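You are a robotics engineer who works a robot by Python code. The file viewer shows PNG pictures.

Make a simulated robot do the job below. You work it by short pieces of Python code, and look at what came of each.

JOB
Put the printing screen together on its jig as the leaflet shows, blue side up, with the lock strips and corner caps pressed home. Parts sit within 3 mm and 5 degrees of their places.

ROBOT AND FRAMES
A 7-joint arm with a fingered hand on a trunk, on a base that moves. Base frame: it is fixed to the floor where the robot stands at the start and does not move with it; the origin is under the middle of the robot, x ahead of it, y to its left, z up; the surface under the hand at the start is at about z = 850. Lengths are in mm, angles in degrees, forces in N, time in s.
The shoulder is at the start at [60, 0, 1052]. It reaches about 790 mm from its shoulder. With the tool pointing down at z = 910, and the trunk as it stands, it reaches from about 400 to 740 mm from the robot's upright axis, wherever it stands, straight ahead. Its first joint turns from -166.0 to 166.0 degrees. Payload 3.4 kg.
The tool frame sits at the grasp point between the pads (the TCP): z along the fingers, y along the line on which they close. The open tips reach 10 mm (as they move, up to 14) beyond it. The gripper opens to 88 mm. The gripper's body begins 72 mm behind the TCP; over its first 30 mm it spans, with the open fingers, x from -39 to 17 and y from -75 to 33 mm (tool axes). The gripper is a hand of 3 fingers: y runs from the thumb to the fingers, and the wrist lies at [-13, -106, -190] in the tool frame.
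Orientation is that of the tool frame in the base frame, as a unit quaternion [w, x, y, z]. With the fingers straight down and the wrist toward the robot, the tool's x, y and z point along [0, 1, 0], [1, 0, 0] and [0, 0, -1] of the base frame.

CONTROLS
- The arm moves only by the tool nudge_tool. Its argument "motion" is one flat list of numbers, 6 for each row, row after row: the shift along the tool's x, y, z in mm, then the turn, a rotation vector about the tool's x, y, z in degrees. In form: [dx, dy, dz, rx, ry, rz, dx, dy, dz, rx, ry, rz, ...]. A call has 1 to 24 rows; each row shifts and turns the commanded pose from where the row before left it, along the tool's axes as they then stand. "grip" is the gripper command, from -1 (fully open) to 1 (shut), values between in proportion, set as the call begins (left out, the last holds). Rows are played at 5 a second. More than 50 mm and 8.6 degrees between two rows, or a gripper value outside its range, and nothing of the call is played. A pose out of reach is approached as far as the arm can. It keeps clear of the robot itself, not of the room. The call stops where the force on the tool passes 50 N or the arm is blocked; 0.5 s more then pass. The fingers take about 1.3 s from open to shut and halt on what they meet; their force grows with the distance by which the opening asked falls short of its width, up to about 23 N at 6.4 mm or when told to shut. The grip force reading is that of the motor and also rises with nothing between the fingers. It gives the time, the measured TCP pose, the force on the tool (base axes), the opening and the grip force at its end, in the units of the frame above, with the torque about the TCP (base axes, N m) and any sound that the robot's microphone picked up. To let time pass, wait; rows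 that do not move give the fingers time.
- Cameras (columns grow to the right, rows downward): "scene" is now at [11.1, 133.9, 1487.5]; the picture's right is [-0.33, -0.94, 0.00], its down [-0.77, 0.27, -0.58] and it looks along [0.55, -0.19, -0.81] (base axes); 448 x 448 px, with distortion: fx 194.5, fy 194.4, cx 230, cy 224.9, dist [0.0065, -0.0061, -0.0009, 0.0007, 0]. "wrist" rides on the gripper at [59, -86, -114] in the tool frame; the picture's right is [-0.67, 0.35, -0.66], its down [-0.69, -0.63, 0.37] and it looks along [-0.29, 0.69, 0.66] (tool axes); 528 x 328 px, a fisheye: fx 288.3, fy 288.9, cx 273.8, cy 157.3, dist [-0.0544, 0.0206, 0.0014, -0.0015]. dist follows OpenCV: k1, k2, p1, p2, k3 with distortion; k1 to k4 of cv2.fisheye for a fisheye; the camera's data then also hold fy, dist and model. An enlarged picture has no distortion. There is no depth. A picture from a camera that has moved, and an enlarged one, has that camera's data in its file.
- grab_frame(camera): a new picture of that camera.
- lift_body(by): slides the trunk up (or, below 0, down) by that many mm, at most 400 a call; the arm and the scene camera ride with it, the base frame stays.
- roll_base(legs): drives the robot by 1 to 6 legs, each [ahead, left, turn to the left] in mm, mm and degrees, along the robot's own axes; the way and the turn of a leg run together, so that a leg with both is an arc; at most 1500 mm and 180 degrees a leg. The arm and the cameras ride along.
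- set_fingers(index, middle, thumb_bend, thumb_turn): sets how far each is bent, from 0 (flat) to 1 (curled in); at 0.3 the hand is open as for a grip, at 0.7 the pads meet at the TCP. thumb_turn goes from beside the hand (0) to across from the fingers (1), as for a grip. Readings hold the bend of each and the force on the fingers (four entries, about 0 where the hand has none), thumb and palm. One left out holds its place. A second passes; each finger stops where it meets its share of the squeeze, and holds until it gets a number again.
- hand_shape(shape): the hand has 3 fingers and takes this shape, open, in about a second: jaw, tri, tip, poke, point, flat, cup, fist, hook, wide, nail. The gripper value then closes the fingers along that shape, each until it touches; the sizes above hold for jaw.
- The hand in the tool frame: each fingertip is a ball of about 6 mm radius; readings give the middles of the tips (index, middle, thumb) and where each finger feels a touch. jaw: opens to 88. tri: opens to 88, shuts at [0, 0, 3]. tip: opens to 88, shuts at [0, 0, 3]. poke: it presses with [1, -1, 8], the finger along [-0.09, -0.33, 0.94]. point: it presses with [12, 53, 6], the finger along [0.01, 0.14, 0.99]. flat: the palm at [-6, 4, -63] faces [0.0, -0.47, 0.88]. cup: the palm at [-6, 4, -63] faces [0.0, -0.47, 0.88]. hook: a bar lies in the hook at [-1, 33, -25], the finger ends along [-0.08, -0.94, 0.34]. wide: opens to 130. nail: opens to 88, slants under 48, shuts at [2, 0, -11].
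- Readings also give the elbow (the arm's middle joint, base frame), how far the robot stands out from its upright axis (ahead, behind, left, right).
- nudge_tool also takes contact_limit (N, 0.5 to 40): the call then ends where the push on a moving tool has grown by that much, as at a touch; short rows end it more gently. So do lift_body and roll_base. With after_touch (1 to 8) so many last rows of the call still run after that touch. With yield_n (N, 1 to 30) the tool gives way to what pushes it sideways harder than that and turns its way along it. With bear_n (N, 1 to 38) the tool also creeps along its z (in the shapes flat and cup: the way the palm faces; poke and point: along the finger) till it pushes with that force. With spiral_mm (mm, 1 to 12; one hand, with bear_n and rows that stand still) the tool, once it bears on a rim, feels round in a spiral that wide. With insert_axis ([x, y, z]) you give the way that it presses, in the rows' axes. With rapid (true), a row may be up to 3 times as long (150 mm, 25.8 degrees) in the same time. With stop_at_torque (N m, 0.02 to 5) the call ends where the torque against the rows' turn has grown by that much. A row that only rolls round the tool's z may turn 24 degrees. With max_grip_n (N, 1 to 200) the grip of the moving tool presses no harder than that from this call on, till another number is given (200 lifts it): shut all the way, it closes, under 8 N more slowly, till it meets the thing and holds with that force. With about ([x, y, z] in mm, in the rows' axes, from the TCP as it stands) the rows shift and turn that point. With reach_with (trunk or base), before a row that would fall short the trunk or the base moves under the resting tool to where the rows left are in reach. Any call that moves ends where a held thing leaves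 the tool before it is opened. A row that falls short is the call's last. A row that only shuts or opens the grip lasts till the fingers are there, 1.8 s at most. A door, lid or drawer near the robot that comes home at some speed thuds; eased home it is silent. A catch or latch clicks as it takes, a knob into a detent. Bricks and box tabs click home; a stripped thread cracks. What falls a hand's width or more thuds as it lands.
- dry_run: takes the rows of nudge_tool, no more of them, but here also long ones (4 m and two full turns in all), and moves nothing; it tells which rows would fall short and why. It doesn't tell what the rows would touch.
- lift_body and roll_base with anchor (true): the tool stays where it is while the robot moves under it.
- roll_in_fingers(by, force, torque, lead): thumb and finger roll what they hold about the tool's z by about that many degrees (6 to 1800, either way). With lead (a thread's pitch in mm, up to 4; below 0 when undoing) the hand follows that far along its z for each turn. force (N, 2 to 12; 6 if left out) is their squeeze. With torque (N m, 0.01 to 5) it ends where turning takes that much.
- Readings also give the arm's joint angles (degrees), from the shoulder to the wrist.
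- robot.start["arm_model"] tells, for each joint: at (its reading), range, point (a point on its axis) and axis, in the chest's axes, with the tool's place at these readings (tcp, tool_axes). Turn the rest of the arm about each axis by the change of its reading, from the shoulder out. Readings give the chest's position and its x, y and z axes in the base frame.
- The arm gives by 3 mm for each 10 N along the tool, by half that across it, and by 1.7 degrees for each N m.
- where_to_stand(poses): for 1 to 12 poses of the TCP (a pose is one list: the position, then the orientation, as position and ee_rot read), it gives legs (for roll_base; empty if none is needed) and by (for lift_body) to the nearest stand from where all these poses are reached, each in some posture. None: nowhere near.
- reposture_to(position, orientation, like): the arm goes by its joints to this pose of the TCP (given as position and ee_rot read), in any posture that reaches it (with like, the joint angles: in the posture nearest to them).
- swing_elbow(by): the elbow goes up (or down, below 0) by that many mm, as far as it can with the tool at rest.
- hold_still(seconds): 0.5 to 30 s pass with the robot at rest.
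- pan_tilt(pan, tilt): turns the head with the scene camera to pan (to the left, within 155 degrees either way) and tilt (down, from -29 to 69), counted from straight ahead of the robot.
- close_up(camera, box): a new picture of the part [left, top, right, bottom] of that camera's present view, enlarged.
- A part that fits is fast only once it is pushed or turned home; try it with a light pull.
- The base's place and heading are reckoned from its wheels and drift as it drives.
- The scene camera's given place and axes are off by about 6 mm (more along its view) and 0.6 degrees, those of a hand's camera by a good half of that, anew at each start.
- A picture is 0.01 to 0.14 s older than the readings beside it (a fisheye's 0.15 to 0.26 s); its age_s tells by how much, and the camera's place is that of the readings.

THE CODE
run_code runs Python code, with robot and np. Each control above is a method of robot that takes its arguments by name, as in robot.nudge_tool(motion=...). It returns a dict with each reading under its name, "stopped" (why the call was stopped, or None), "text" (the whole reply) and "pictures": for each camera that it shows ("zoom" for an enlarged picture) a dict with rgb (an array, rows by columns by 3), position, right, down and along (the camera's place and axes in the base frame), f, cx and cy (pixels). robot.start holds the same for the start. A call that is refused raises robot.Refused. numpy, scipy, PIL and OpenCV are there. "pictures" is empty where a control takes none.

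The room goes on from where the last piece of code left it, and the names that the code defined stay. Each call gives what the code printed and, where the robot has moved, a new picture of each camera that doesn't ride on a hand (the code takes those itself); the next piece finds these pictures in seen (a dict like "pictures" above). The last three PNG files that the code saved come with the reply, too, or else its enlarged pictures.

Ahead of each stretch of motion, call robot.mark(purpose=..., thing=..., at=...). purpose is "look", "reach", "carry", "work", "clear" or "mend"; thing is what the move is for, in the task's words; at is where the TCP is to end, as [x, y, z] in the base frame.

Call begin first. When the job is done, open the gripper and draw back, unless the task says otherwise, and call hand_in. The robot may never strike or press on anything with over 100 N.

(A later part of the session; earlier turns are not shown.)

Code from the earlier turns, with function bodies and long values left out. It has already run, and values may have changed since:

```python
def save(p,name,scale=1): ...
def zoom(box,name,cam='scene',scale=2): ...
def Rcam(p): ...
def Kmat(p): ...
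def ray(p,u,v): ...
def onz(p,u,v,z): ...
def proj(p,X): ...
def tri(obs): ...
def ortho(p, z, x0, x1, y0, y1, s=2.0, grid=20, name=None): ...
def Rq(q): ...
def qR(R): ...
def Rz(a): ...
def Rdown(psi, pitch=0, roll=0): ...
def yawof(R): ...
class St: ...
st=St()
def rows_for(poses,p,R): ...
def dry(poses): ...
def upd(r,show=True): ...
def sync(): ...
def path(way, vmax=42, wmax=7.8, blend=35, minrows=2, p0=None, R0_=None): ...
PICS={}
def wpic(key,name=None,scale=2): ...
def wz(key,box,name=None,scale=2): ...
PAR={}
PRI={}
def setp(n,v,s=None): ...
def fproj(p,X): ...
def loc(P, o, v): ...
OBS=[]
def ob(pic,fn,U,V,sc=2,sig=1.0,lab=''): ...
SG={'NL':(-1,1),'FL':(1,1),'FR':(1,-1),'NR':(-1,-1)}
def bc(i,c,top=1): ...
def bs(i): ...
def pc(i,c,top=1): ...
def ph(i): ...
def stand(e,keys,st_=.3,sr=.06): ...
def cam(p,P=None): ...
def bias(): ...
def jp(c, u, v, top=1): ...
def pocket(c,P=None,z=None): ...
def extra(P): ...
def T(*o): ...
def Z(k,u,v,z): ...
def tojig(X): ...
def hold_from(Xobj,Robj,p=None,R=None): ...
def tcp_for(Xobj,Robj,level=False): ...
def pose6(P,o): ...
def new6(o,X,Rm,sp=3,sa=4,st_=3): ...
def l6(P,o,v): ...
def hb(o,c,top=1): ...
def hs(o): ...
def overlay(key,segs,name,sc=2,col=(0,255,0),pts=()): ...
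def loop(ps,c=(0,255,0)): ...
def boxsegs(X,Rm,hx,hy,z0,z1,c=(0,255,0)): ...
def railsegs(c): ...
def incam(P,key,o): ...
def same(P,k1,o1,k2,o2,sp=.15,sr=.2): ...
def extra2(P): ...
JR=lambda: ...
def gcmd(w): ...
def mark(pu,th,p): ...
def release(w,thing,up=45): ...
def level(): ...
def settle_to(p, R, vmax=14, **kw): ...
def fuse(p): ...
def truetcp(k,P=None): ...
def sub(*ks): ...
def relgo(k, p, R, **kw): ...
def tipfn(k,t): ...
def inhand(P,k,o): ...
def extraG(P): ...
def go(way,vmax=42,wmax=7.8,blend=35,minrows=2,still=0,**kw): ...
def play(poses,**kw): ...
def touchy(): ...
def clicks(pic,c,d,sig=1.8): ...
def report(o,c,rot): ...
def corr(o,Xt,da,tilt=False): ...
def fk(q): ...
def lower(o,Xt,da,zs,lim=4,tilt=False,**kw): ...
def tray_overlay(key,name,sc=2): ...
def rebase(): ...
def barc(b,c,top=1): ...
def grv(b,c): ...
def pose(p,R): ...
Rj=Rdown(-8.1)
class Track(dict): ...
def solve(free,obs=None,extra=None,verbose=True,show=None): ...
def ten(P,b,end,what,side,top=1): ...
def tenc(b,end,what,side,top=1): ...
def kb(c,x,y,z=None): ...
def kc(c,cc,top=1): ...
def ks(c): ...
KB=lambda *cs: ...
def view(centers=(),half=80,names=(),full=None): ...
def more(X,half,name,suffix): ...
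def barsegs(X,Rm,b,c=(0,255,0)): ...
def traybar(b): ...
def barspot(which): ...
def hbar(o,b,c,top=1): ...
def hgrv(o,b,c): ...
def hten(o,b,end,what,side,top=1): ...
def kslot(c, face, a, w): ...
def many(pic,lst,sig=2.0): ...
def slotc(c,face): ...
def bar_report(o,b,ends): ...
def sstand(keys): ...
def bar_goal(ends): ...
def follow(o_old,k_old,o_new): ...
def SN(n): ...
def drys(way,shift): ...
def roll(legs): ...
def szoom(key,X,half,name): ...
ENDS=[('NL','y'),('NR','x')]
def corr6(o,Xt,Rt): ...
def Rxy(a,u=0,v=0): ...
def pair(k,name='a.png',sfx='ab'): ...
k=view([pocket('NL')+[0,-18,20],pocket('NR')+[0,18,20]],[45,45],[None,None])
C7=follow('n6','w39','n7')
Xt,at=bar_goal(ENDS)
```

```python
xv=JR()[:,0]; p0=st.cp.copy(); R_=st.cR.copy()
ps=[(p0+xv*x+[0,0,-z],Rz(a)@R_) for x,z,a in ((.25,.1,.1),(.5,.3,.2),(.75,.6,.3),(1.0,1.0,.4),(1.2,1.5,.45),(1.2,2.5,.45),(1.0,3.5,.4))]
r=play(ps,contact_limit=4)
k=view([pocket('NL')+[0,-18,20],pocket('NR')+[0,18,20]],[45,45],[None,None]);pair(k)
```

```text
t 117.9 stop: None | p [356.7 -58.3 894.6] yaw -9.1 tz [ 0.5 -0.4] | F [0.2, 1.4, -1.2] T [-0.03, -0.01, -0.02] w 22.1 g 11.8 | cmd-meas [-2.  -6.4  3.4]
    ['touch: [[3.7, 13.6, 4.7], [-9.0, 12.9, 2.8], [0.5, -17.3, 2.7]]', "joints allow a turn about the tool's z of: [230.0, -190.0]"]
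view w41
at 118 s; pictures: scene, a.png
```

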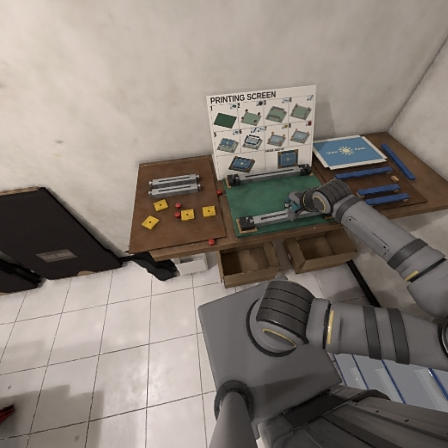

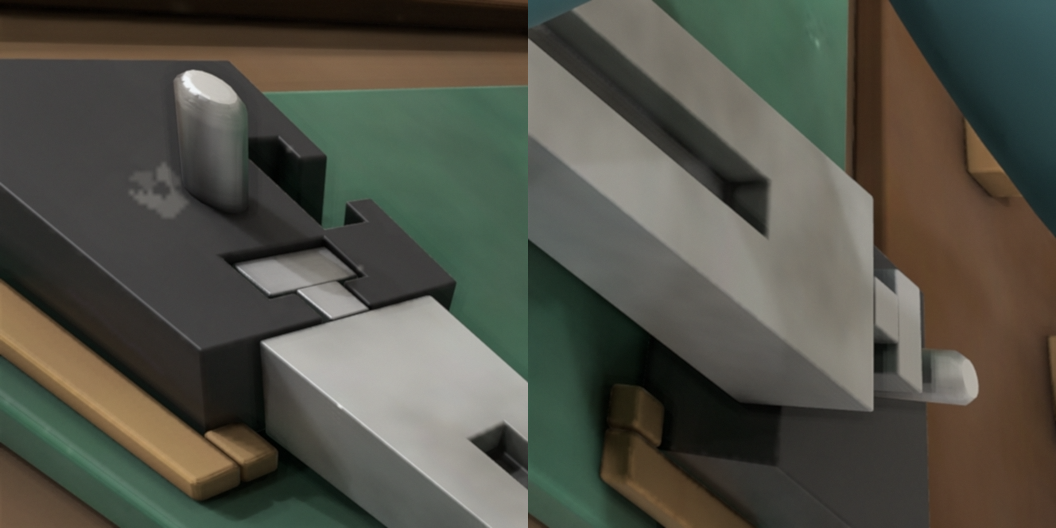

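```python
p0=st.cp.copy()
r=play([(p0+xv*x+[0,0,-z],st.cR) for x,z in ((-.1,1.5),(-.3,3.5),(-.5,6),(-.6,8.5),(-.6,11),(-.6,13))],contact_limit=8)
k=view([pocket('NL')+[0,-18,20],pocket('NR')+[0,18,20]],[45,45],[None,None]);pair(k)
```

```text
t 120.0 stop: stopped in row 6: the force on the tool changed by as much as was asked; the commanded pose now lies on the row's line, as far along as the tool got | p [357.  -59.1 885.1] yaw -9.1 tz [ 0.6 -0.4] | F [-0.1, 0.8, 0.8] T [-0.02, -0.04, 0.0] w 22.8 g 12.1 | cmd-meas [-2.9 -5.5  4.1]
    ['touch: [[3.5, 13.5, 3.0], [-9.3, 13.4, 3.1], [-0.3, -17.0, 2.2]]', "joints allow a turn about the tool's z of: [170.0, -190.0]", "stopped in row 6: the force on the tool changed by as much as was asked; the commanded pose now lies on the row's line, as far along as the tool got"]
view w42
at 120 s; pictures: scene, a.png
```

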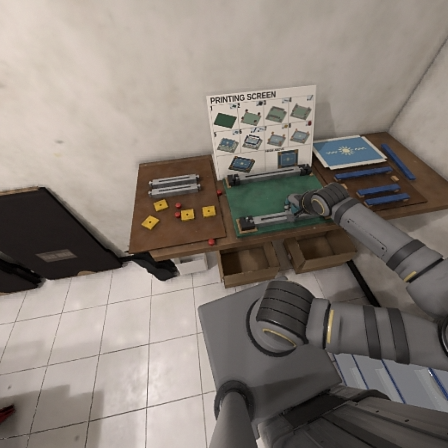

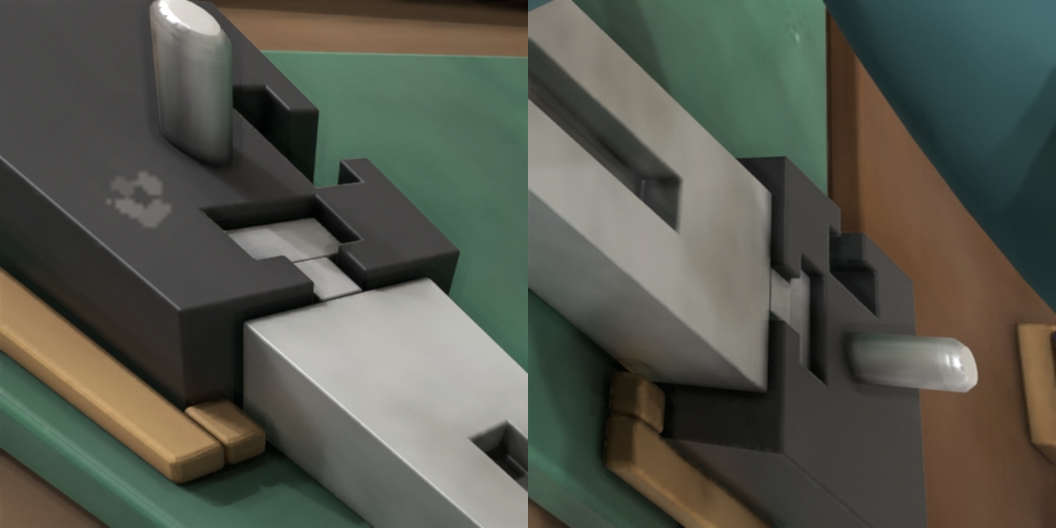

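```python
def roll(legs):
    b0=np.array(st.last['robot x, y, heading'],float)
    r=robot.roll_base(legs=legs); b1=np.array(r['robot x, y, heading'],float)
    st.cp=st.cp+np.r_[b1[:2]-b0[:2],0]
    upd(r); print('base',b1,r['joint angles']); return r
st.cp=truetcp(st.k)[0].copy(); st.cp=(st.cp+np.array([355.2,-60.3,885.2]))/2; st.cR=truetcp(st.k)[1]
R=Rdown(PAR['D_a']); g=np.array([PAR['D_x'],PAR['D_y'],875.5])+R[:,0]*0-R[:,1]*.8
way=[(st.cp+[0,0,65],Rj),(g+[-15,-15,75],R),(g+[0,0,27],R)]
for side in 'LR':
  for ps_ in (-98,82):
    q=barspot(side)+[0,0,16]
    print(side,ps_,drys(way+[(g,R),(g+[0,0,75],R),(q+[0,0,70],Rdown(ps_)),(q-[0,0,3],Rdown(ps_))],np.zeros(3)))
mark('clear','long bar',st.cp+[0,0,60])
r=play([(st.cp+[0,0,.5],st.cR)]*3,grip=gcmd(38))
mark('reach','short bar',g)
go(way,blend=25,still=1,vmax=44);print(st.last['joint angles'],st.last['elbow'])
k=view([loc(PAR,'D',[0,70,875]),loc(PAR,'D',[0,-80,875])],45)
for a,v in zip('xyz',st.cp-truetcp(k)[0]): PAR[st.e+'_d'+a]+=v
overlay(k+'a',traybar('D')+traybar('C'),'a.png');overlay(k+'b',traybar('D')+traybar('C'),'b.png');print(st.last['fingertips'])
```

```text
L -98 ok
L 82 ok
R -98 ok
R 82  row 6, 7 (row 6: joint 6 at its end (1 is at the shoulder); short by 46.0 mm and 8.0 degrees; no clear posture reaches the last pose
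t 121.6 stop: None | p [357.1 -59.5 884.8] yaw -9.1 tz [ 0.6 -0.4] | F [-0.3, -0.1, 0.2] T [-0.01, -0.03, -0.02] w 35.3 g 0.1 | cmd-meas [-1.6 -1.3  0.7]
    ['mean force: [-0.45, -0.25, 0.14]', "joints allow a turn about the tool's z of: [170.0, -190.0]"]
t 125.6 stop: None | p [624.8 295.4 900.3] yaw -8.0 tz [ 0.1 -0.2] | F [-0.2, 0.0, 1.1] T [-0.03, -0.03, 0.01] w 35.3 g 0.1 | cmd-meas [ 0.9 -3.3  2.2]
    ["joints allow a turn about the tool's z of: [10.0, -90.0]"]
[-161.7, -50.5, -117.0, 79.2, -79.8, 58.4, 67.4] [283.3, 94.1, 1137.9]
view w43
[[4.8, 24.6, 4.1], [-9.5, 23.3, 3.5], [-0.4, -24.6, 2.5]]
at 126 s; pictures: scene, a.png, b.png
```

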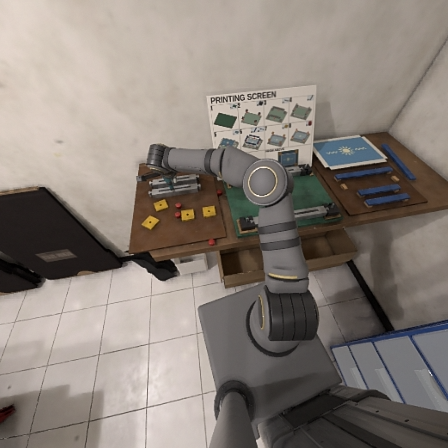

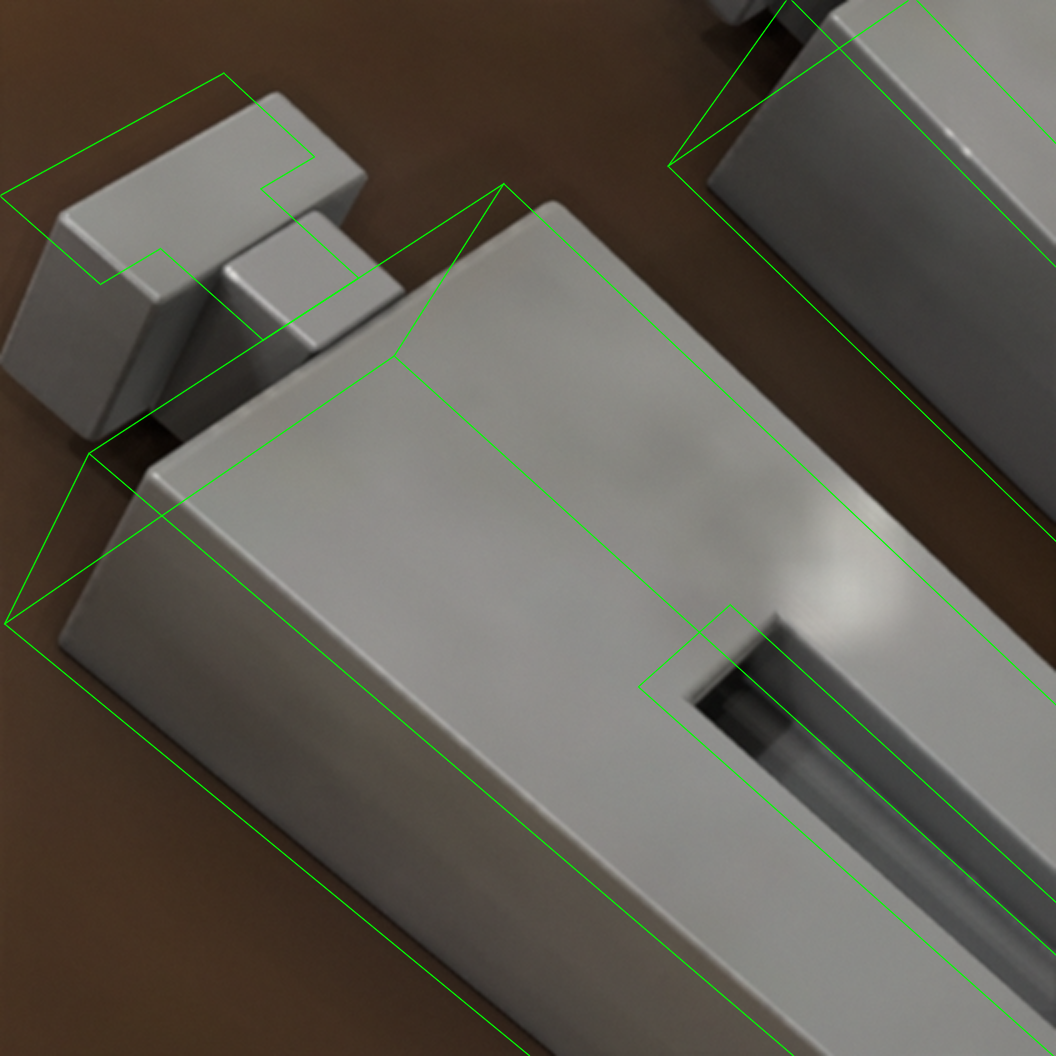

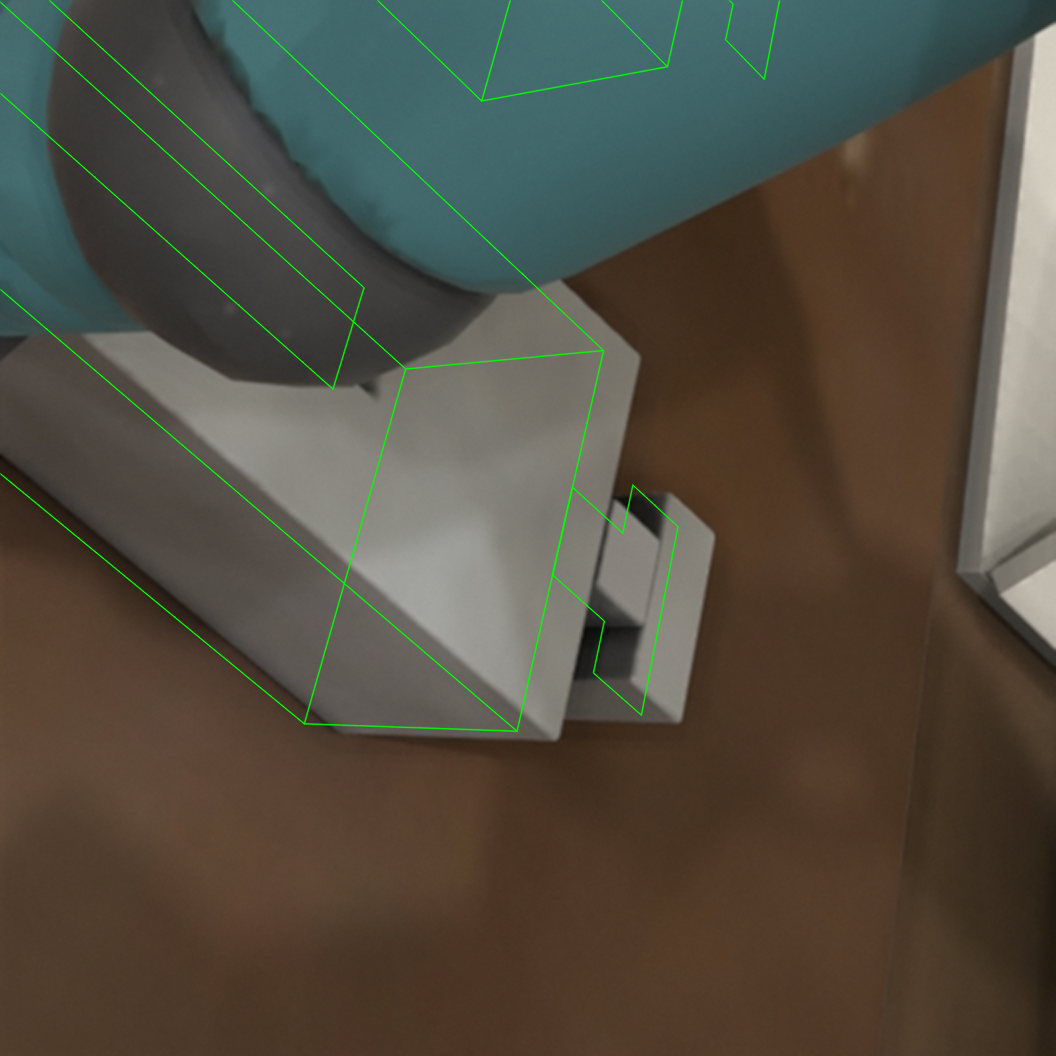

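```python
for n in ('dx','dy','dz'): PRI[st.e+'_'+n]=(0,3)
many('w43a',[(barc('D','NL'),(150,468)),(barc('D','FL'),(554,199)),(barc('D','NL',0),(57,643)),(grv('D','NL'),(685,698)),(grv('D','FL'),(779,612)),(tenc('D',1,'out',-1),(61,213)),(tenc('D',1,'out',1),(277,90)),(tenc('D',1,'in',1),(369,175)),(barc('C','NL',0),(706,184))],3)
many('w43b',[(barc('D','FR'),(641,356)),(barc('D','NR'),(558,741)),(barc('D','NR',0),(343,733)),(tenc('D',-1,'out',1),(715,535)),(tenc('D',-1,'out',-1),(682,723))],3)
PRI['LS']=(174.8,.4);PRI['GS']=(123.5,.4)
s=solve(st.S+['LS','GS'],sub('w43'),show=st.S+['LS','GS'])
rebase();st.cR=truetcp(st.k)[1];print(st.cp-g); st.e0=st.cp-st.p
R=Rdown(PAR['D_a'])
r=play([(g+[0,0,z],R) for z in (19,12,5,0)],contact_limit=4)
assert not r['stopped']
r=play([(st.cp,st.cR)],grip=1,max_grip_n=12)
assert 18<r['gripper_width']<32
ty=touchy();print(ty,r['finger forces'])
hold_from(st.cp+R@np.array([0,ty,17]),Rz(yawof(R)),st.cp,st.cR)
p,R=tcp_for(barspot('R')+[0,0,31],Rz(PAR['j_a']-90),True);print(p,yawof(R))
mark('carry','short bar',p)
way=[(st.cp+[0,0,75],st.cR),(np.array([500,60,965]),Rdown(-55)),(p+[5,20,48],R),(p,R)]
ps=path(way,blend=25,vmax=40);print(len(ps));t=dry(ps[:22]+[(p-[0,0,34],R)]);print(t[:300]);assert t.startswith('every')
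go(way,blend=25,still=1,vmax=40);print(st.last['joint angles'],st.last['elbow'])
k=view([pocket('FR')+[-18,0,26],pocket('NR')+[18,0,26]],[50,45],['a.png','b.png'])
```

```text
e43_dx=0.98(0.21), e43_dy=-0.74(0.17), e43_dz=0.02(0.34), e43_rx=0.03(0.07), e43_ry=-0.02(0.07), e43_rz=-0.02(0.06), LS=174.74(0.36), GS=123.68(0.34)
rms 0.35 []
[-0.1  2.5 25.2]
t 127.0 stop: None | p [625. 293. 875.] yaw -7.9 tz [-0.3  0.3] | F [-0.4, 0.0, 0.5] T [0.0, 0.01, 0.0] w 35.3 g 0.1 | cmd-meas [ 0.7 -0.9  0.5]
    ['touch: [-, [-9.5, 41.3, -5.9], -]', "joints allow a turn about the tool's z of: [20.0, -90.0]"]
t 128.3 stop: None | p [624.9 292.7 874.6] yaw -7.9 tz [-0.3  0.3] | F [0.7, -0.1, -0.3] T [-0.03, 0.0, 0.01] w 25.6 g 12.4 | cmd-meas [ 0.8 -0.6  0.9]
    ['mean force: [0.28, -0.02, 0.12]', 'touch: [[4.4, 13.7, 3.0], [-9.0, 14.0, 2.3], [-0.5, -15.8, 1.9]]', "joints allow a turn about the tool's z of: [20.0, -90.0]"]
-0.9750000000000005 [7.3, 3.4, 0.1, 0.0, 10.7, 0.0]
[ 441.  -223.3  916.5] -98.12087590425101
19
every row is in reach
fingertips at the last pose, as now bent (base frame): [[444.0, -240.0, 879.0], [430.0, -239.0, 879.0], [444.0, -203.0, 880.0]]
t 133.1 stop: None | p [ 440.9 -223.5  915.7] yaw -97.9 tz [0.  0.5] | F [-0.6, 0.0, -1.5] T [-0.04, 0.01, 0.01] w 24.7 g 11.7 | cmd-meas [0.1 0.2 0.8]
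    ['touch: [[5.6, 14.2, 2.5], [-9.1, 13.4, 2.6], [0.0, -15.2, 2.0]]', "joints allow a turn about the tool's z of: [60.0, -160.0]"]
[-105.1, -39.3, -122.1, 87.6, -72.7, 73.6, 97.5] [151.1, -34.7, 1174.5]
view w44
at 133 s; pictures: scene, a.png, b.png
```

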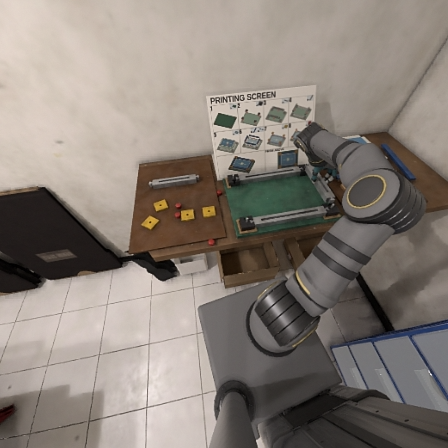

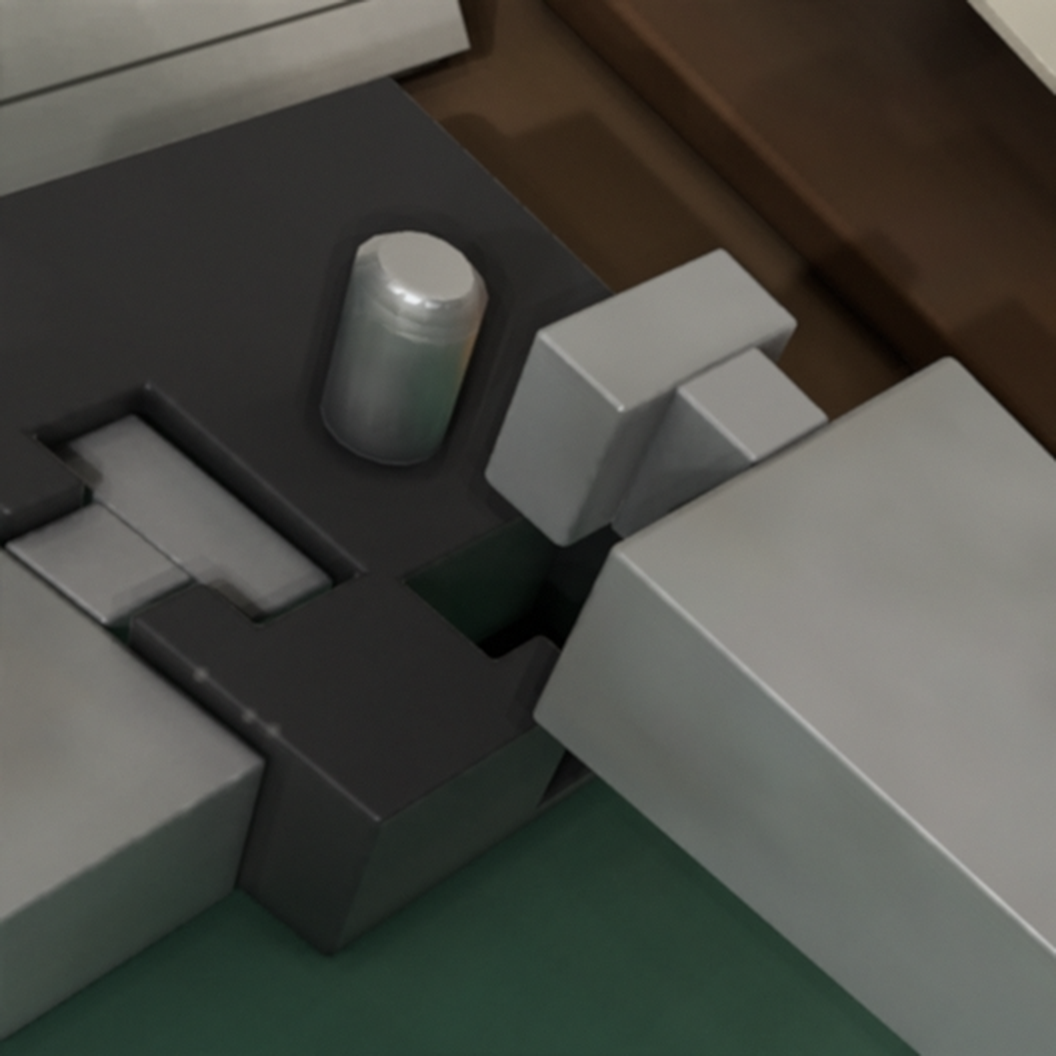

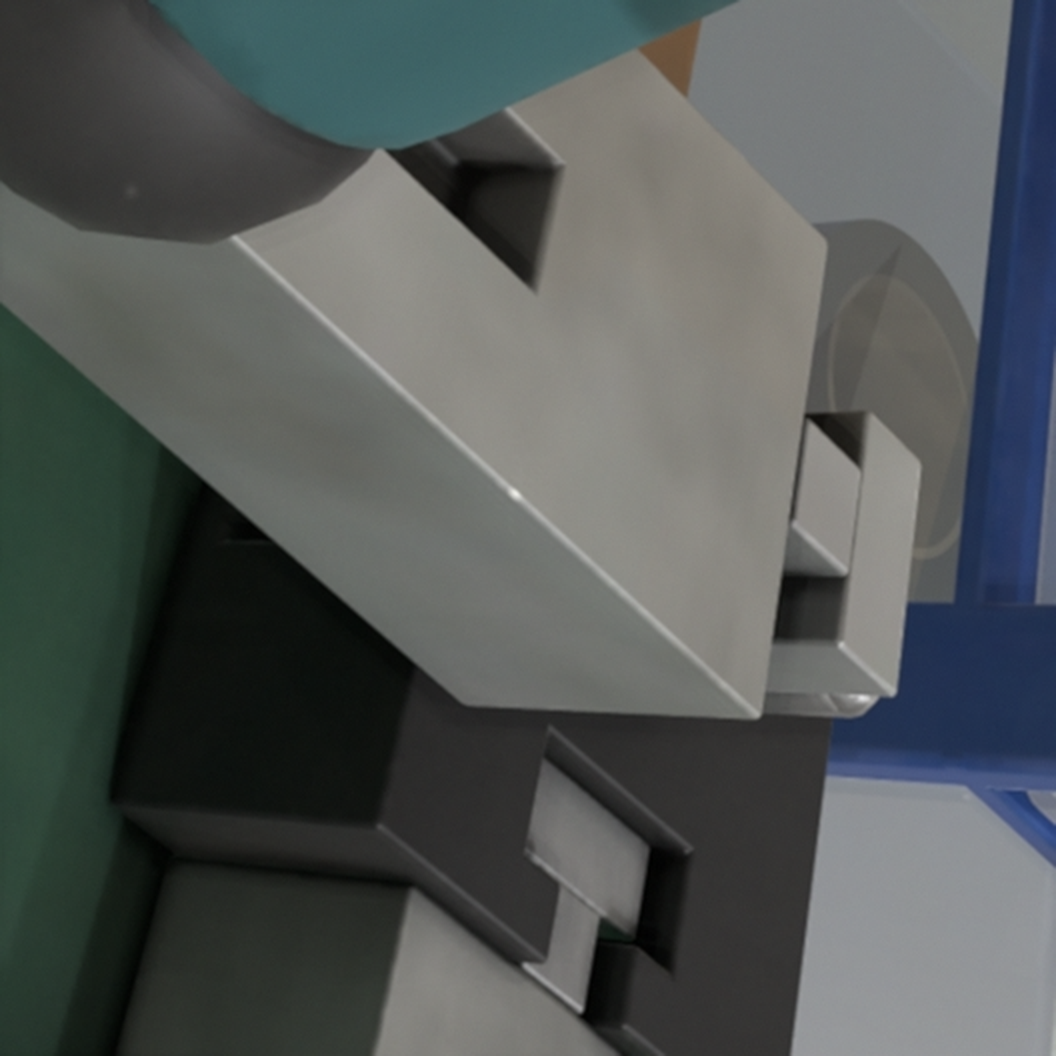

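```python
for n in ('dx','dy'): PRI[st.e+'_'+n]=(0,2)
PRI[st.e+'_rz']=(0,.15)
D1=new6('q1',st.cp+st.cR@st.hp,st.cR@st.hR,sp=6,st_=5)
many('w44a',[(kc('FR','NL'),(394,78)),(kc('FR','FR'),(381,821)),(kc('FR','FR',0),(330,955)),(ks('FR'),(425,266)),(kslot('FR','y',1,-3),(149,383)),(kslot('FR','y',1,3),(362,574)),(kslot('FR','y',2,-3),(32,436)),(kslot('FR','y',2,3),(257,625)),(kslot('FR','x',1,-3),(400,578)),(kslot('FR','x',2,-3),(493,659)),
 (hbar('q1','D','NL'),(615,547)),(hbar('q1','D','FL'),(949,355)),(hbar('q1','D','NL',0),(533,716)),(hten('q1','D',1,'out',-1),(540,331)),(hten('q1','D',1,'out',1),(722,248)),(hten('q1','D',1,'in',1),(797,324)),(hten('q1','D',1,'in',-1),(622,410)),(hten('q1','D',1,'out',-1,0),(484,473)),(hten('q1','D',1,'in',-1,0),(561,547))])
many('w44b',[(kc('NR','FR'),(380,826)),(kc('NR','FR',0),(111,801)),(kslot('NR','x',1,-3),(549,727)),(kslot('NR','x',1,3),(693,850)),(kslot('NR','x',2,3),(673,975)),(kslot('NR','x','f',-4),(545,962)),
 (hbar('q1','D','FR'),(827,241)),(hbar('q1','D','NR'),(759,718)),(hbar('q1','D','NR',0),(464,705)),(hgrv('q1','D','FR'),(566,163)),(hgrv('q1','D','NR'),(537,294)),(hten('q1','D',-1,'out',1),(921,464)),(hten('q1','D',-1,'out',-1),(895,696)),(hten('q1','D',-1,'in',1),(868,411)),(hten('q1','D',-1,'in',-1),(840,644))])
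for c in('FR','NR'):
    for a,s_ in zip('xya',(.4,.4,.5)): PRI['k'+c+'_'+a]=(PAR['k'+c+'_'+a],s_)
s=solve(st.S+D1+KB('FR','NR'),sub('w44'),show=st.S+D1+KB('FR','NR'))
ENDS=[('FR','x'),('NR','y')]
bar_report('q1','D',ENDS);Xt,at=bar_goal(ENDS);print(Xt,at,JR().T@(pose6(PAR,'q1')[0]-Xt))
print([tojig(kc('FR',c)(PAR)) for c in('FR','FL')],[tojig(kc('NR',c)(PAR)) for c in('FR','NR')])
szoom('t14',pocket('NR')+[18,0,26],14,'a.png');szoom('t15',pocket('FR')+[-18,0,26],14,'b.png')
```

```text
e44_dx=-0.94(0.34), e44_dy=-0.97(0.32), e44_dz=-1.08(0.32), e44_rx=-0.00(0.07), e44_ry=-0.02(0.07), e44_rz=0.08(0.11), q1_x=441.04(0.35), q1_y=-223.23(0.37), q1_z=898.95(0.37), q1_a=-98.37(0.18), q1_u=0.24(0.21), q1_v=0.60(0.37), kFR_x=550.58(0.37), kFR_y=-237.51(0.35), kFR_a=171.30(0.25), kNR_x=331.53(0.37), kNR_y=-207.48(0.35), kNR_a=82.14(0.32)
rms 0.51 []
FR tenon bottom - slot (jig axes) [-0.41, -1.95, 12.64]
NR tenon bottom - slot (jig axes) [0.54, 0.17, 11.81]
tilt 0.24 0.6 in hand [ 0.3 -1.4 15.9]
[ 441.1 -222.4  868.5] -97.74108314077137 [ 0.1 -0.8 30.5]
[array([  89. , -127.4,  892.3]), array([  88.6, -170.9,  892.3])] [array([ -88.9, -128.8,  892.3]), array([ -88.7, -172.3,  892.3])]
at 133 s; pictures: a.png, b.png
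```

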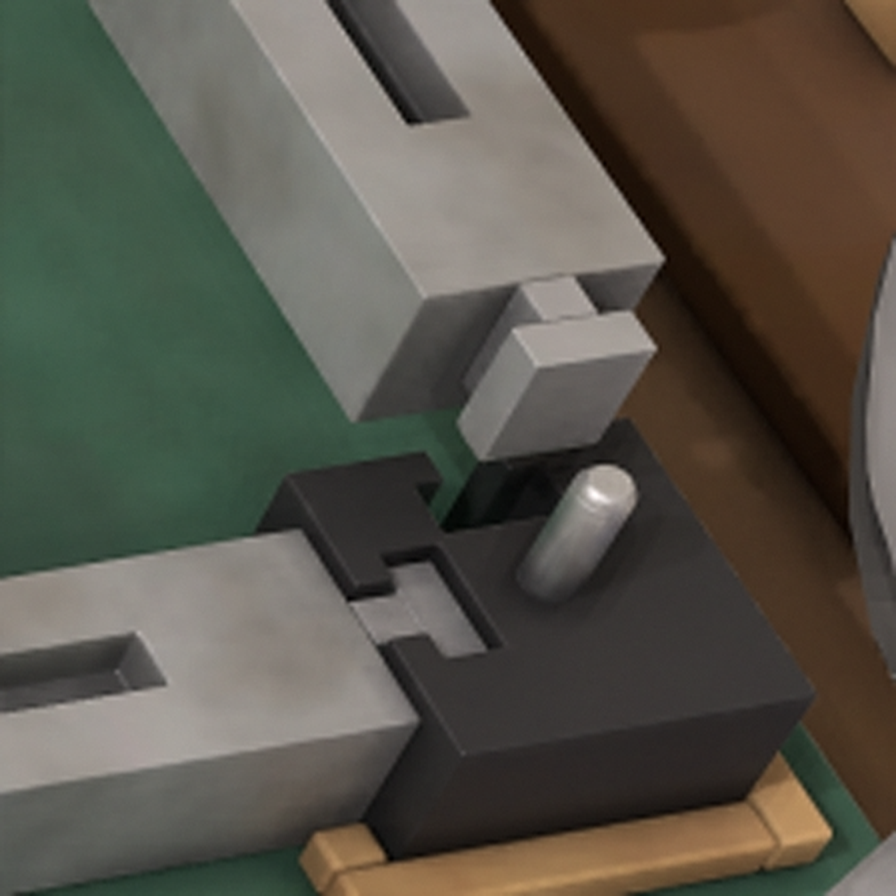

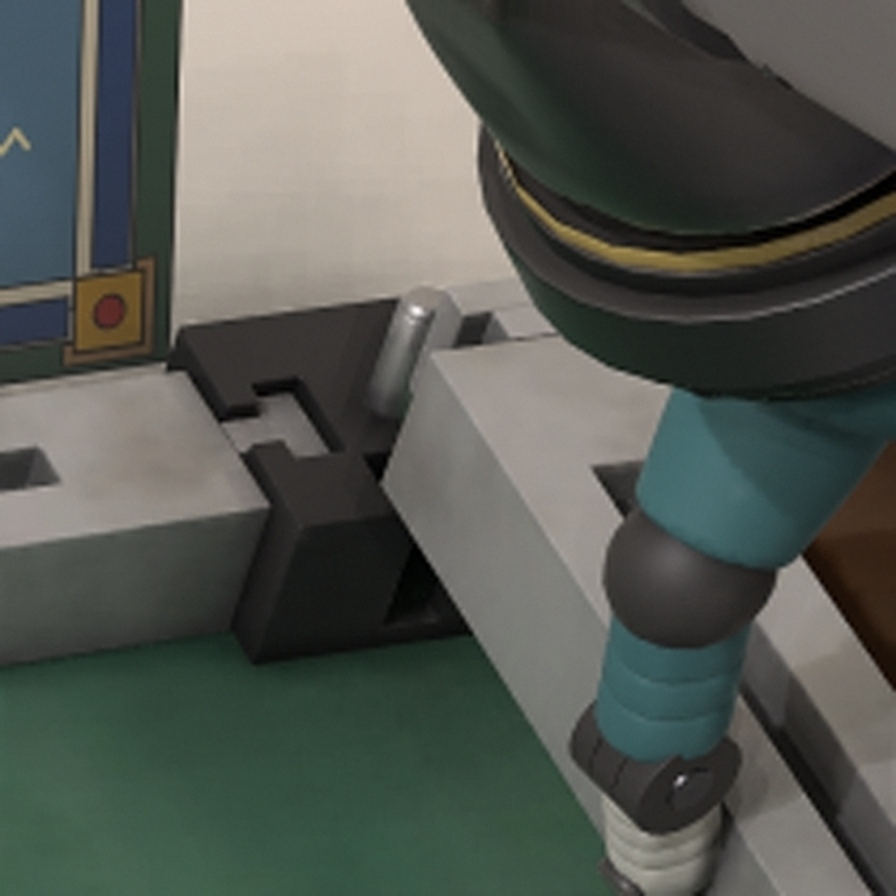

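```python
SS3=sstand(['t14','t15'])
many('t14',[(kc('NR','FR'),(289,474)),(kc('NR','NR'),(629,421)),(kc('NR','NL'),(816,690)),(kc('NR','FL'),(464,754)),(ks('NR'),(609,486)),(kslot('NR','x',1,-3),(437,545)),(kslot('NR','x',1,3),(503,645)),(kslot('NR','y',1,3),(445,532)),
 (hbar('q1','D','NR'),(425,297)),(hbar('q1','D','FR'),(664,259)),(hbar('q1','D','NR',0),(357,421)),(hten('q1','D',-1,'in',-1),(515,326)),(hten('q1','D',-1,'in',1),(636,311)),(hten('q1','D',-1,'out',-1),(536,366)),(hten('q1','D',-1,'out',1),(656,347)),(hten('q1','D',-1,'out',-1,0),(480,460)),(hgrv('q1','D','NR'),(409,126)),(hgrv('q1','D','FR'),(472,117))],1.3)
many('t15',[(kc('FR','NR'),(184,325)),(kc('FR','FR'),(302,524)),(kc('FR','FR',0),(254,664)),(kslot('FR','y',1,-3),(298,378)),(kslot('FR','y',1,3),(346,452)),(hbar('q1','D','NL'),(432,353)),(hbar('q1','D','NL',0),(384,484)),(hgrv('q1','D','NL'),(591,466))],1.3)
s=solve(st.S+SS3+D1+KB('FR','NR'),sub('w44','t14','t15'),show=D1+KB('FR','NR'))
bar_report('q1','D',ENDS);Xt,at=bar_goal(ENDS);print(Xt,at,JR().T@(pose6(PAR,'q1')[0]-Xt))
lower('q1',Xt,PAR['q1_a']-at,[28,26,24,22,21,21],lim=2.5,tilt=True)
k=view([pocket('FR')+[-18,0,22],pocket('NR')+[18,0,22]],[50,45],['a.png','b.png'])
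```

```text
q1_x=441.04(0.30), q1_y=-223.42(0.33), q1_z=898.65(0.21), q1_a=-98.51(0.11), q1_u=0.18(0.11), q1_v=0.45(0.32), kFR_x=550.47(0.30), kFR_y=-237.67(0.34), kFR_a=171.23(0.23), kNR_x=331.70(0.30), kNR_y=-207.41(0.34), kNR_a=81.98(0.24)
rms 0.64 []
FR tenon bottom - slot (jig axes) [-0.29, -2.22, 12.22]
NR tenon bottom - slot (jig axes) [0.41, 0.19, 11.63]
tilt 0.18 0.45 in hand [ 0.3 -1.3 16. ]
[ 441.1 -222.5  868.5] -97.80340789435112 [ 0.1 -1.  30.2]
t 134.4 stop: None | p [ 442.1 -222.   905.8] yaw -97.3 tz [-0.2 -0.2] | F [-0.8, -0.3, -1.9] T [0.0, 0.01, -0.01] w 24.7 g 11.9 | cmd-meas [-1.  -0.3  1.5]
    ['touch: [[5.1, 14.3, 3.6], [-8.6, 14.1, 3.0], [0.2, -15.3, 1.8]]', "joints allow a turn about the tool's z of: [60.0, -160.0]"]
height over goal by reading 21.4
view w46
at 134 s; pictures: scene, a.png, b.png
```

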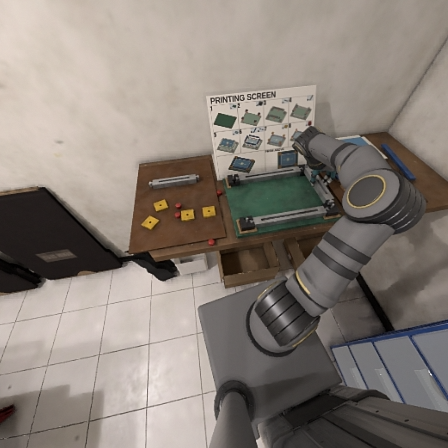

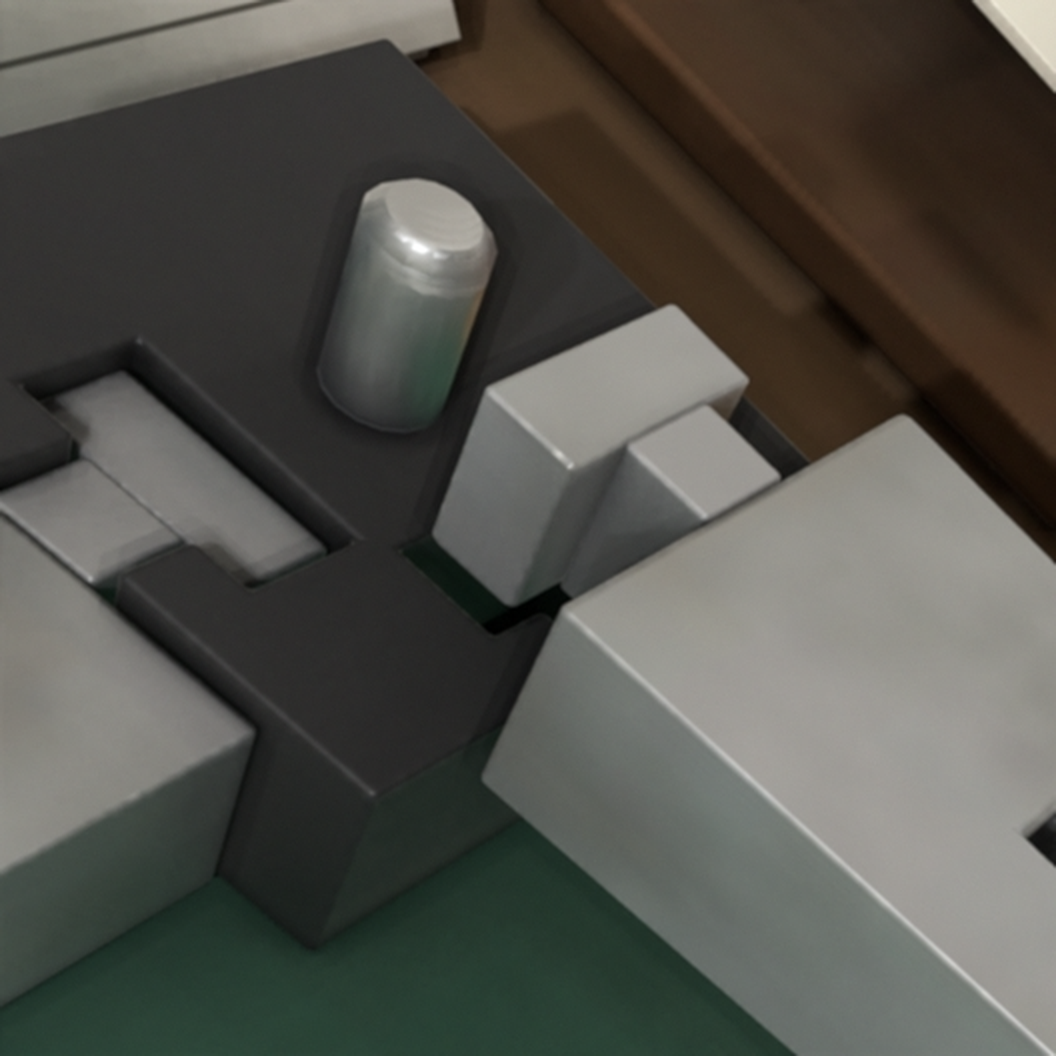

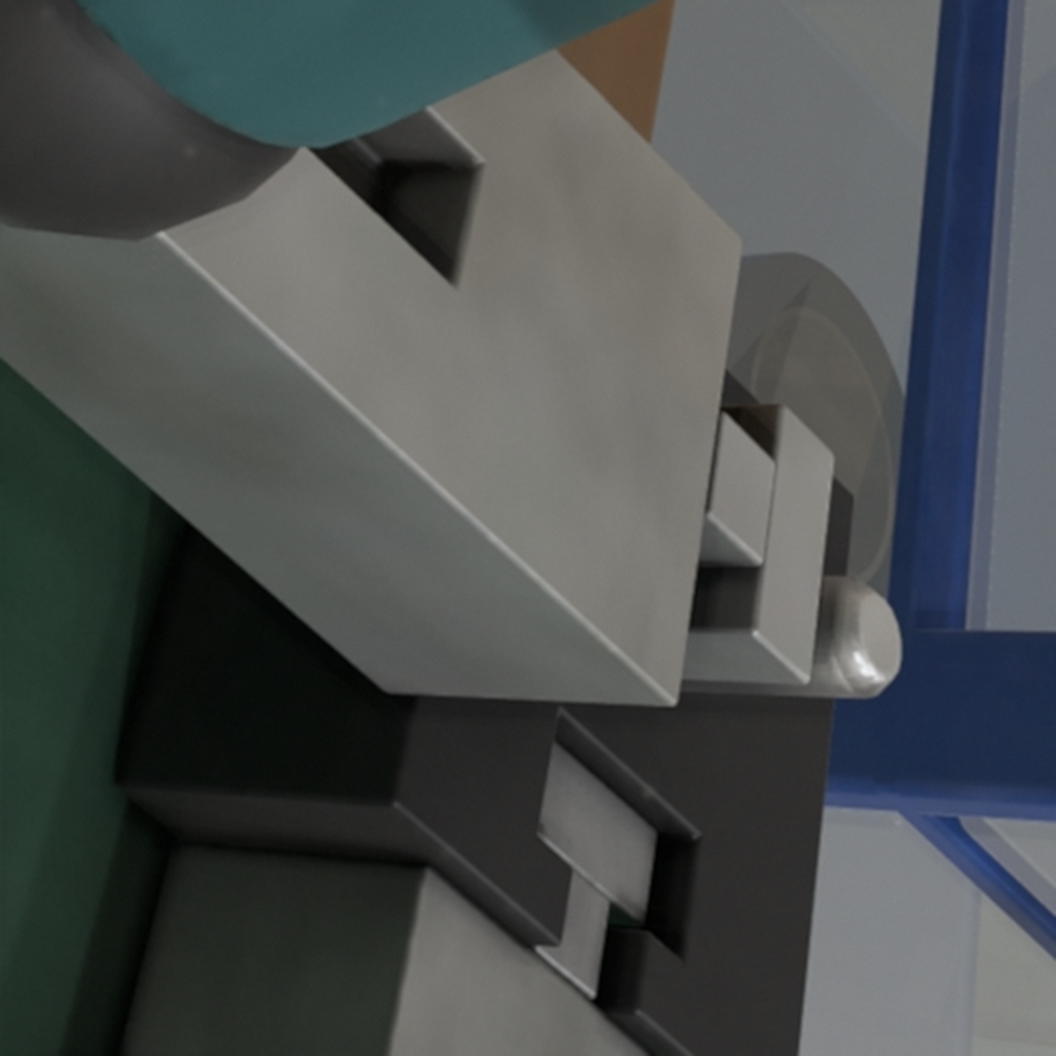

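```python
D2=follow('q1','w44','q2')
many('w46a',[(kc('FR','NL'),(387,39)),(kc('FR','FR'),(375,796)),(kc('FR','FR',0),(314,949)),(ks('FR'),(434,214)),(kslot('FR','y',1,-3),(140,338)),(kslot('FR','y',1,3),(362,539)),(kslot('FR','y',2,-3),(18,386)),(kslot('FR','y',2,3),(249,588)),(kslot('FR','x',1,-3),(398,548)),(kslot('FR','x',2,-3),(494,635)),
 (hbar('q2','D','NL'),(565,605)),(hbar('q2','D','FL'),(906,413)),(hbar('q2','D','NL',0),(481,778)),(hten('q2','D',1,'out',-1),(488,387)),(hten('q2','D',1,'out',1),(672,303)),(hten('q2','D',1,'in',1),(749,381)),(hten('q2','D',1,'in',-1),(571,467)),(hten('q2','D',1,'out',-1,0),(431,532)),(hten('q2','D',1,'in',-1,0),(509,606)),(hgrv('q2','D','NL'),(1021,833))])
many('w46b',[(kc('NR','FR'),(396,804)),(kc('NR','FR',0),(115,783)),(kslot('NR','x',1,-3),(561,709)),(kslot('NR','x',1,3),(701,836)),(kslot('NR','x',2,3),(683,960)),(kslot('NR','x','f',-4),(558,946)),(kc('NR','NL'),(854,495)),
 (hbar('q2','D','FR'),(742,238)),(hbar('q2','D','NR'),(677,706)),(hbar('q2','D','NR',0),(387,693)),(hgrv('q2','D','FR'),(486,161)),(hgrv('q2','D','NR'),(458,289)),(hten('q2','D',-1,'out',1),(834,457)),(hten('q2','D',-1,'out',-1),(809,684)),(hten('q2','D',-1,'in',1),(782,405)),(hten('q2','D',-1,'in',-1),(754,632))])
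s=solve(SN(44)+st.S+SS3+D1+D2+KB('FR','NR'),sub('w44','t14','t15','w46'),extra=lambda P:same(P,'w44','q1','w46','q2',.2,.2),show=D2+KB('FR','NR'))
bar_report('q2','D',ENDS);Xt,at=bar_goal(ENDS);print(Xt,at,JR().T@(pose6(PAR,'q2')[0]-Xt))
```

```text
q2_x=440.77(0.30), q2_y=-221.70(0.33), q2_z=890.88(0.22), q2_a=-97.80(0.11), q2_u=0.11(0.14), q2_v=-0.12(0.27), kFR_x=550.51(0.29), kFR_y=-237.76(0.32), kFR_a=171.32(0.17), kNR_x=331.74(0.29), kNR_y=-207.42(0.32), kNR_a=82.01(0.18)
rms 0.59 []
FR tenon bottom - slot (jig axes) [-0.85, 0.83, 4.34]
NR tenon bottom - slot (jig axes) [-0.13, 0.7, 3.98]
tilt 0.11 -0.12 in hand [ 0.3 -1.4 15.9]
[ 441.1 -222.5  868.5] -97.83795151945074 [-0.5  0.8 22.4]
at 134 s; pictures: none, as the robot has not moved
```

```python
lower('q2',Xt+JR()@[.1,-.1,0],PAR['q2_a']-at,[21.5,20.5,19,17.5,16,14.5,13],lim=2.5)
k=view([pocket('FR')+[-18,0,22],pocket('NR')+[18,0,22]],[50,45],[None,None]);pair(k)
```

```text
t 136.2 stop: None | p [ 441.6 -223.2  898. ] yaw -97.3 tz [-0.2 -0.2] | F [0.2, 0.1, -1.3] T [0.02, 0.0, 0.01] w 24.6 g 11.8 | cmd-meas [-0.   0.  -0.1]
    ['touch: [[5.2, 14.0, 2.7], [-8.6, 14.6, 2.7], [-0.4, -16.0, 2.3]]', "joints allow a turn about the tool's z of: [60.0, -160.0]"]
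height over goal by reading 13.6
view w47
at 136 s; pictures: scene, a.png
```

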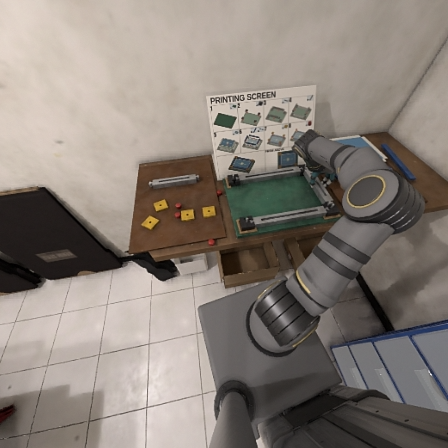

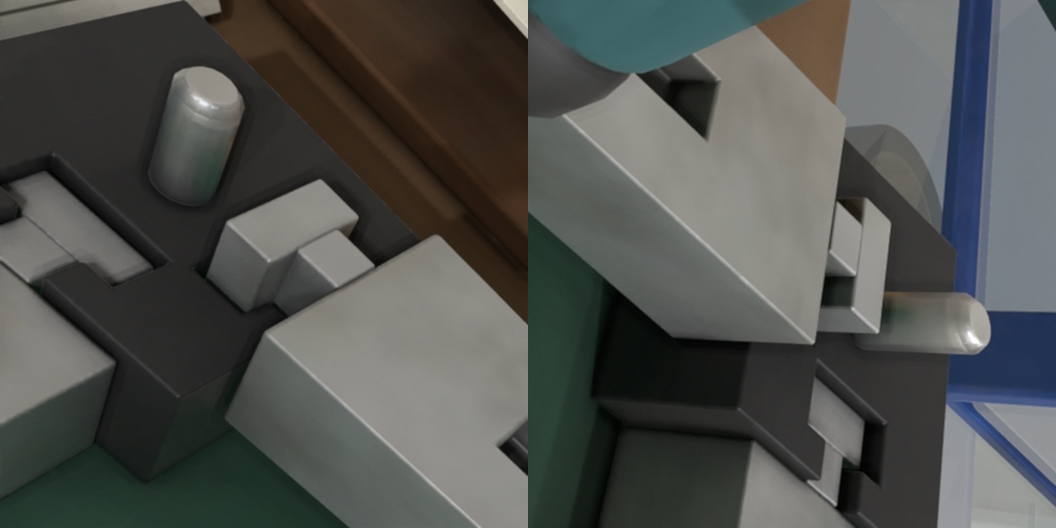

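```python
r=play([(st.goal+[0,0,z],st.cR) for z in (10,7,4,1.5,-.5,-2.5)],contact_limit=7)
h=st.p[2]+st.e0[2]-st.goal[2];print('height',h)
k=view([pocket('FR')+[-18,0,22],pocket('NR')+[18,0,22]],[50,45],[None,None]);pair(k,'c.png')
assert h<2.5
st.cp=st.cp-st.e0
mark('clear','short bar',st.cp+[0,0,60])
r=play([(st.cp+[0,0,1],st.cR)]*3,grip=gcmd(42))
R=Rdown(PAR['C_a']); g=np.array([PAR['C_x'],PAR['C_y'],875])+R[:,1]*.5
way=[(st.cp+[0,0,65],level()),(np.array([520,70,960]),Rdown(-50)),(g+[-15,-15,75],R),(g+[0,0,27],R)]
q=barspot('L')+[0,0,16]
t=drys(way+[(g,R),(g+[0,0,75],R),(q+[0,0,70],Rdown(-98)),(q-[0,0,3],Rdown(-98))],np.zeros(3));print(t);assert t=='ok'
mark('reach','short bar',g)
go(way,blend=25,still=1,vmax=44);print(st.last['joint angles'],st.last['elbow'])
k=view([loc(PAR,'C',[0,70,875]),loc(PAR,'C',[0,-80,875])],45)
for a,v in zip('xyz',st.cp-truetcp(k)[0]): PAR[st.e+'_d'+a]+=v
overlay(k+'a',traybar('C'),'a.png',1);overlay(k+'b',traybar('C'),'b.png',1)
```

```text
t 137.7 stop: None | p [ 442.7 -223.7  885.9] yaw -97.5 tz [-0.3 -0.3] | F [-0.9, 0.7, 4.1] T [0.03, 0.03, -0.03] w 24.2 g 12.5 | cmd-meas [-1.1  0.5 -3.5]
    ['touch: [[4.7, 13.6, 4.0], [-9.1, 13.9, 3.1], [-0.5, -15.7, 2.0]]', "joints allow a turn about the tool's z of: [70.0, -160.0]"]
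height 1.5049655571002631
view w48
t 140.2 stop: None | p [ 440.8 -223.1  882.8] yaw -97.3 tz [-0.1 -0.2] | F [-0.3, -0.9, -0.5] T [0.03, 0.01, 0.0] w 38.7 g 0.0 | cmd-meas [ 0.1 -0.8  0.1]
    ['mean force: [-0.07, 0.19, 0.41]', "joints allow a turn about the tool's z of: [70.0, -160.0]"]
 row 4, 5, 6 (row 4: joint 1 at its end (1 is at the shoulder); short by 21.0 mm and 0.0 degrees; another posture of the arm reaches 
Traceback (most recent call last):
  File "code96", line 12, in <module>
    t=drys(way+[(g,R),(g+[0,0,75],R),(q+[0,0,70],Rdown(-98)),(q-[0,0,3],Rdown(-98))],np.zeros(3));print(t);assert t=='ok'
                                                                                                                  ^^^^^^^
AssertionError
at 140 s; pictures: scene, c.png
```

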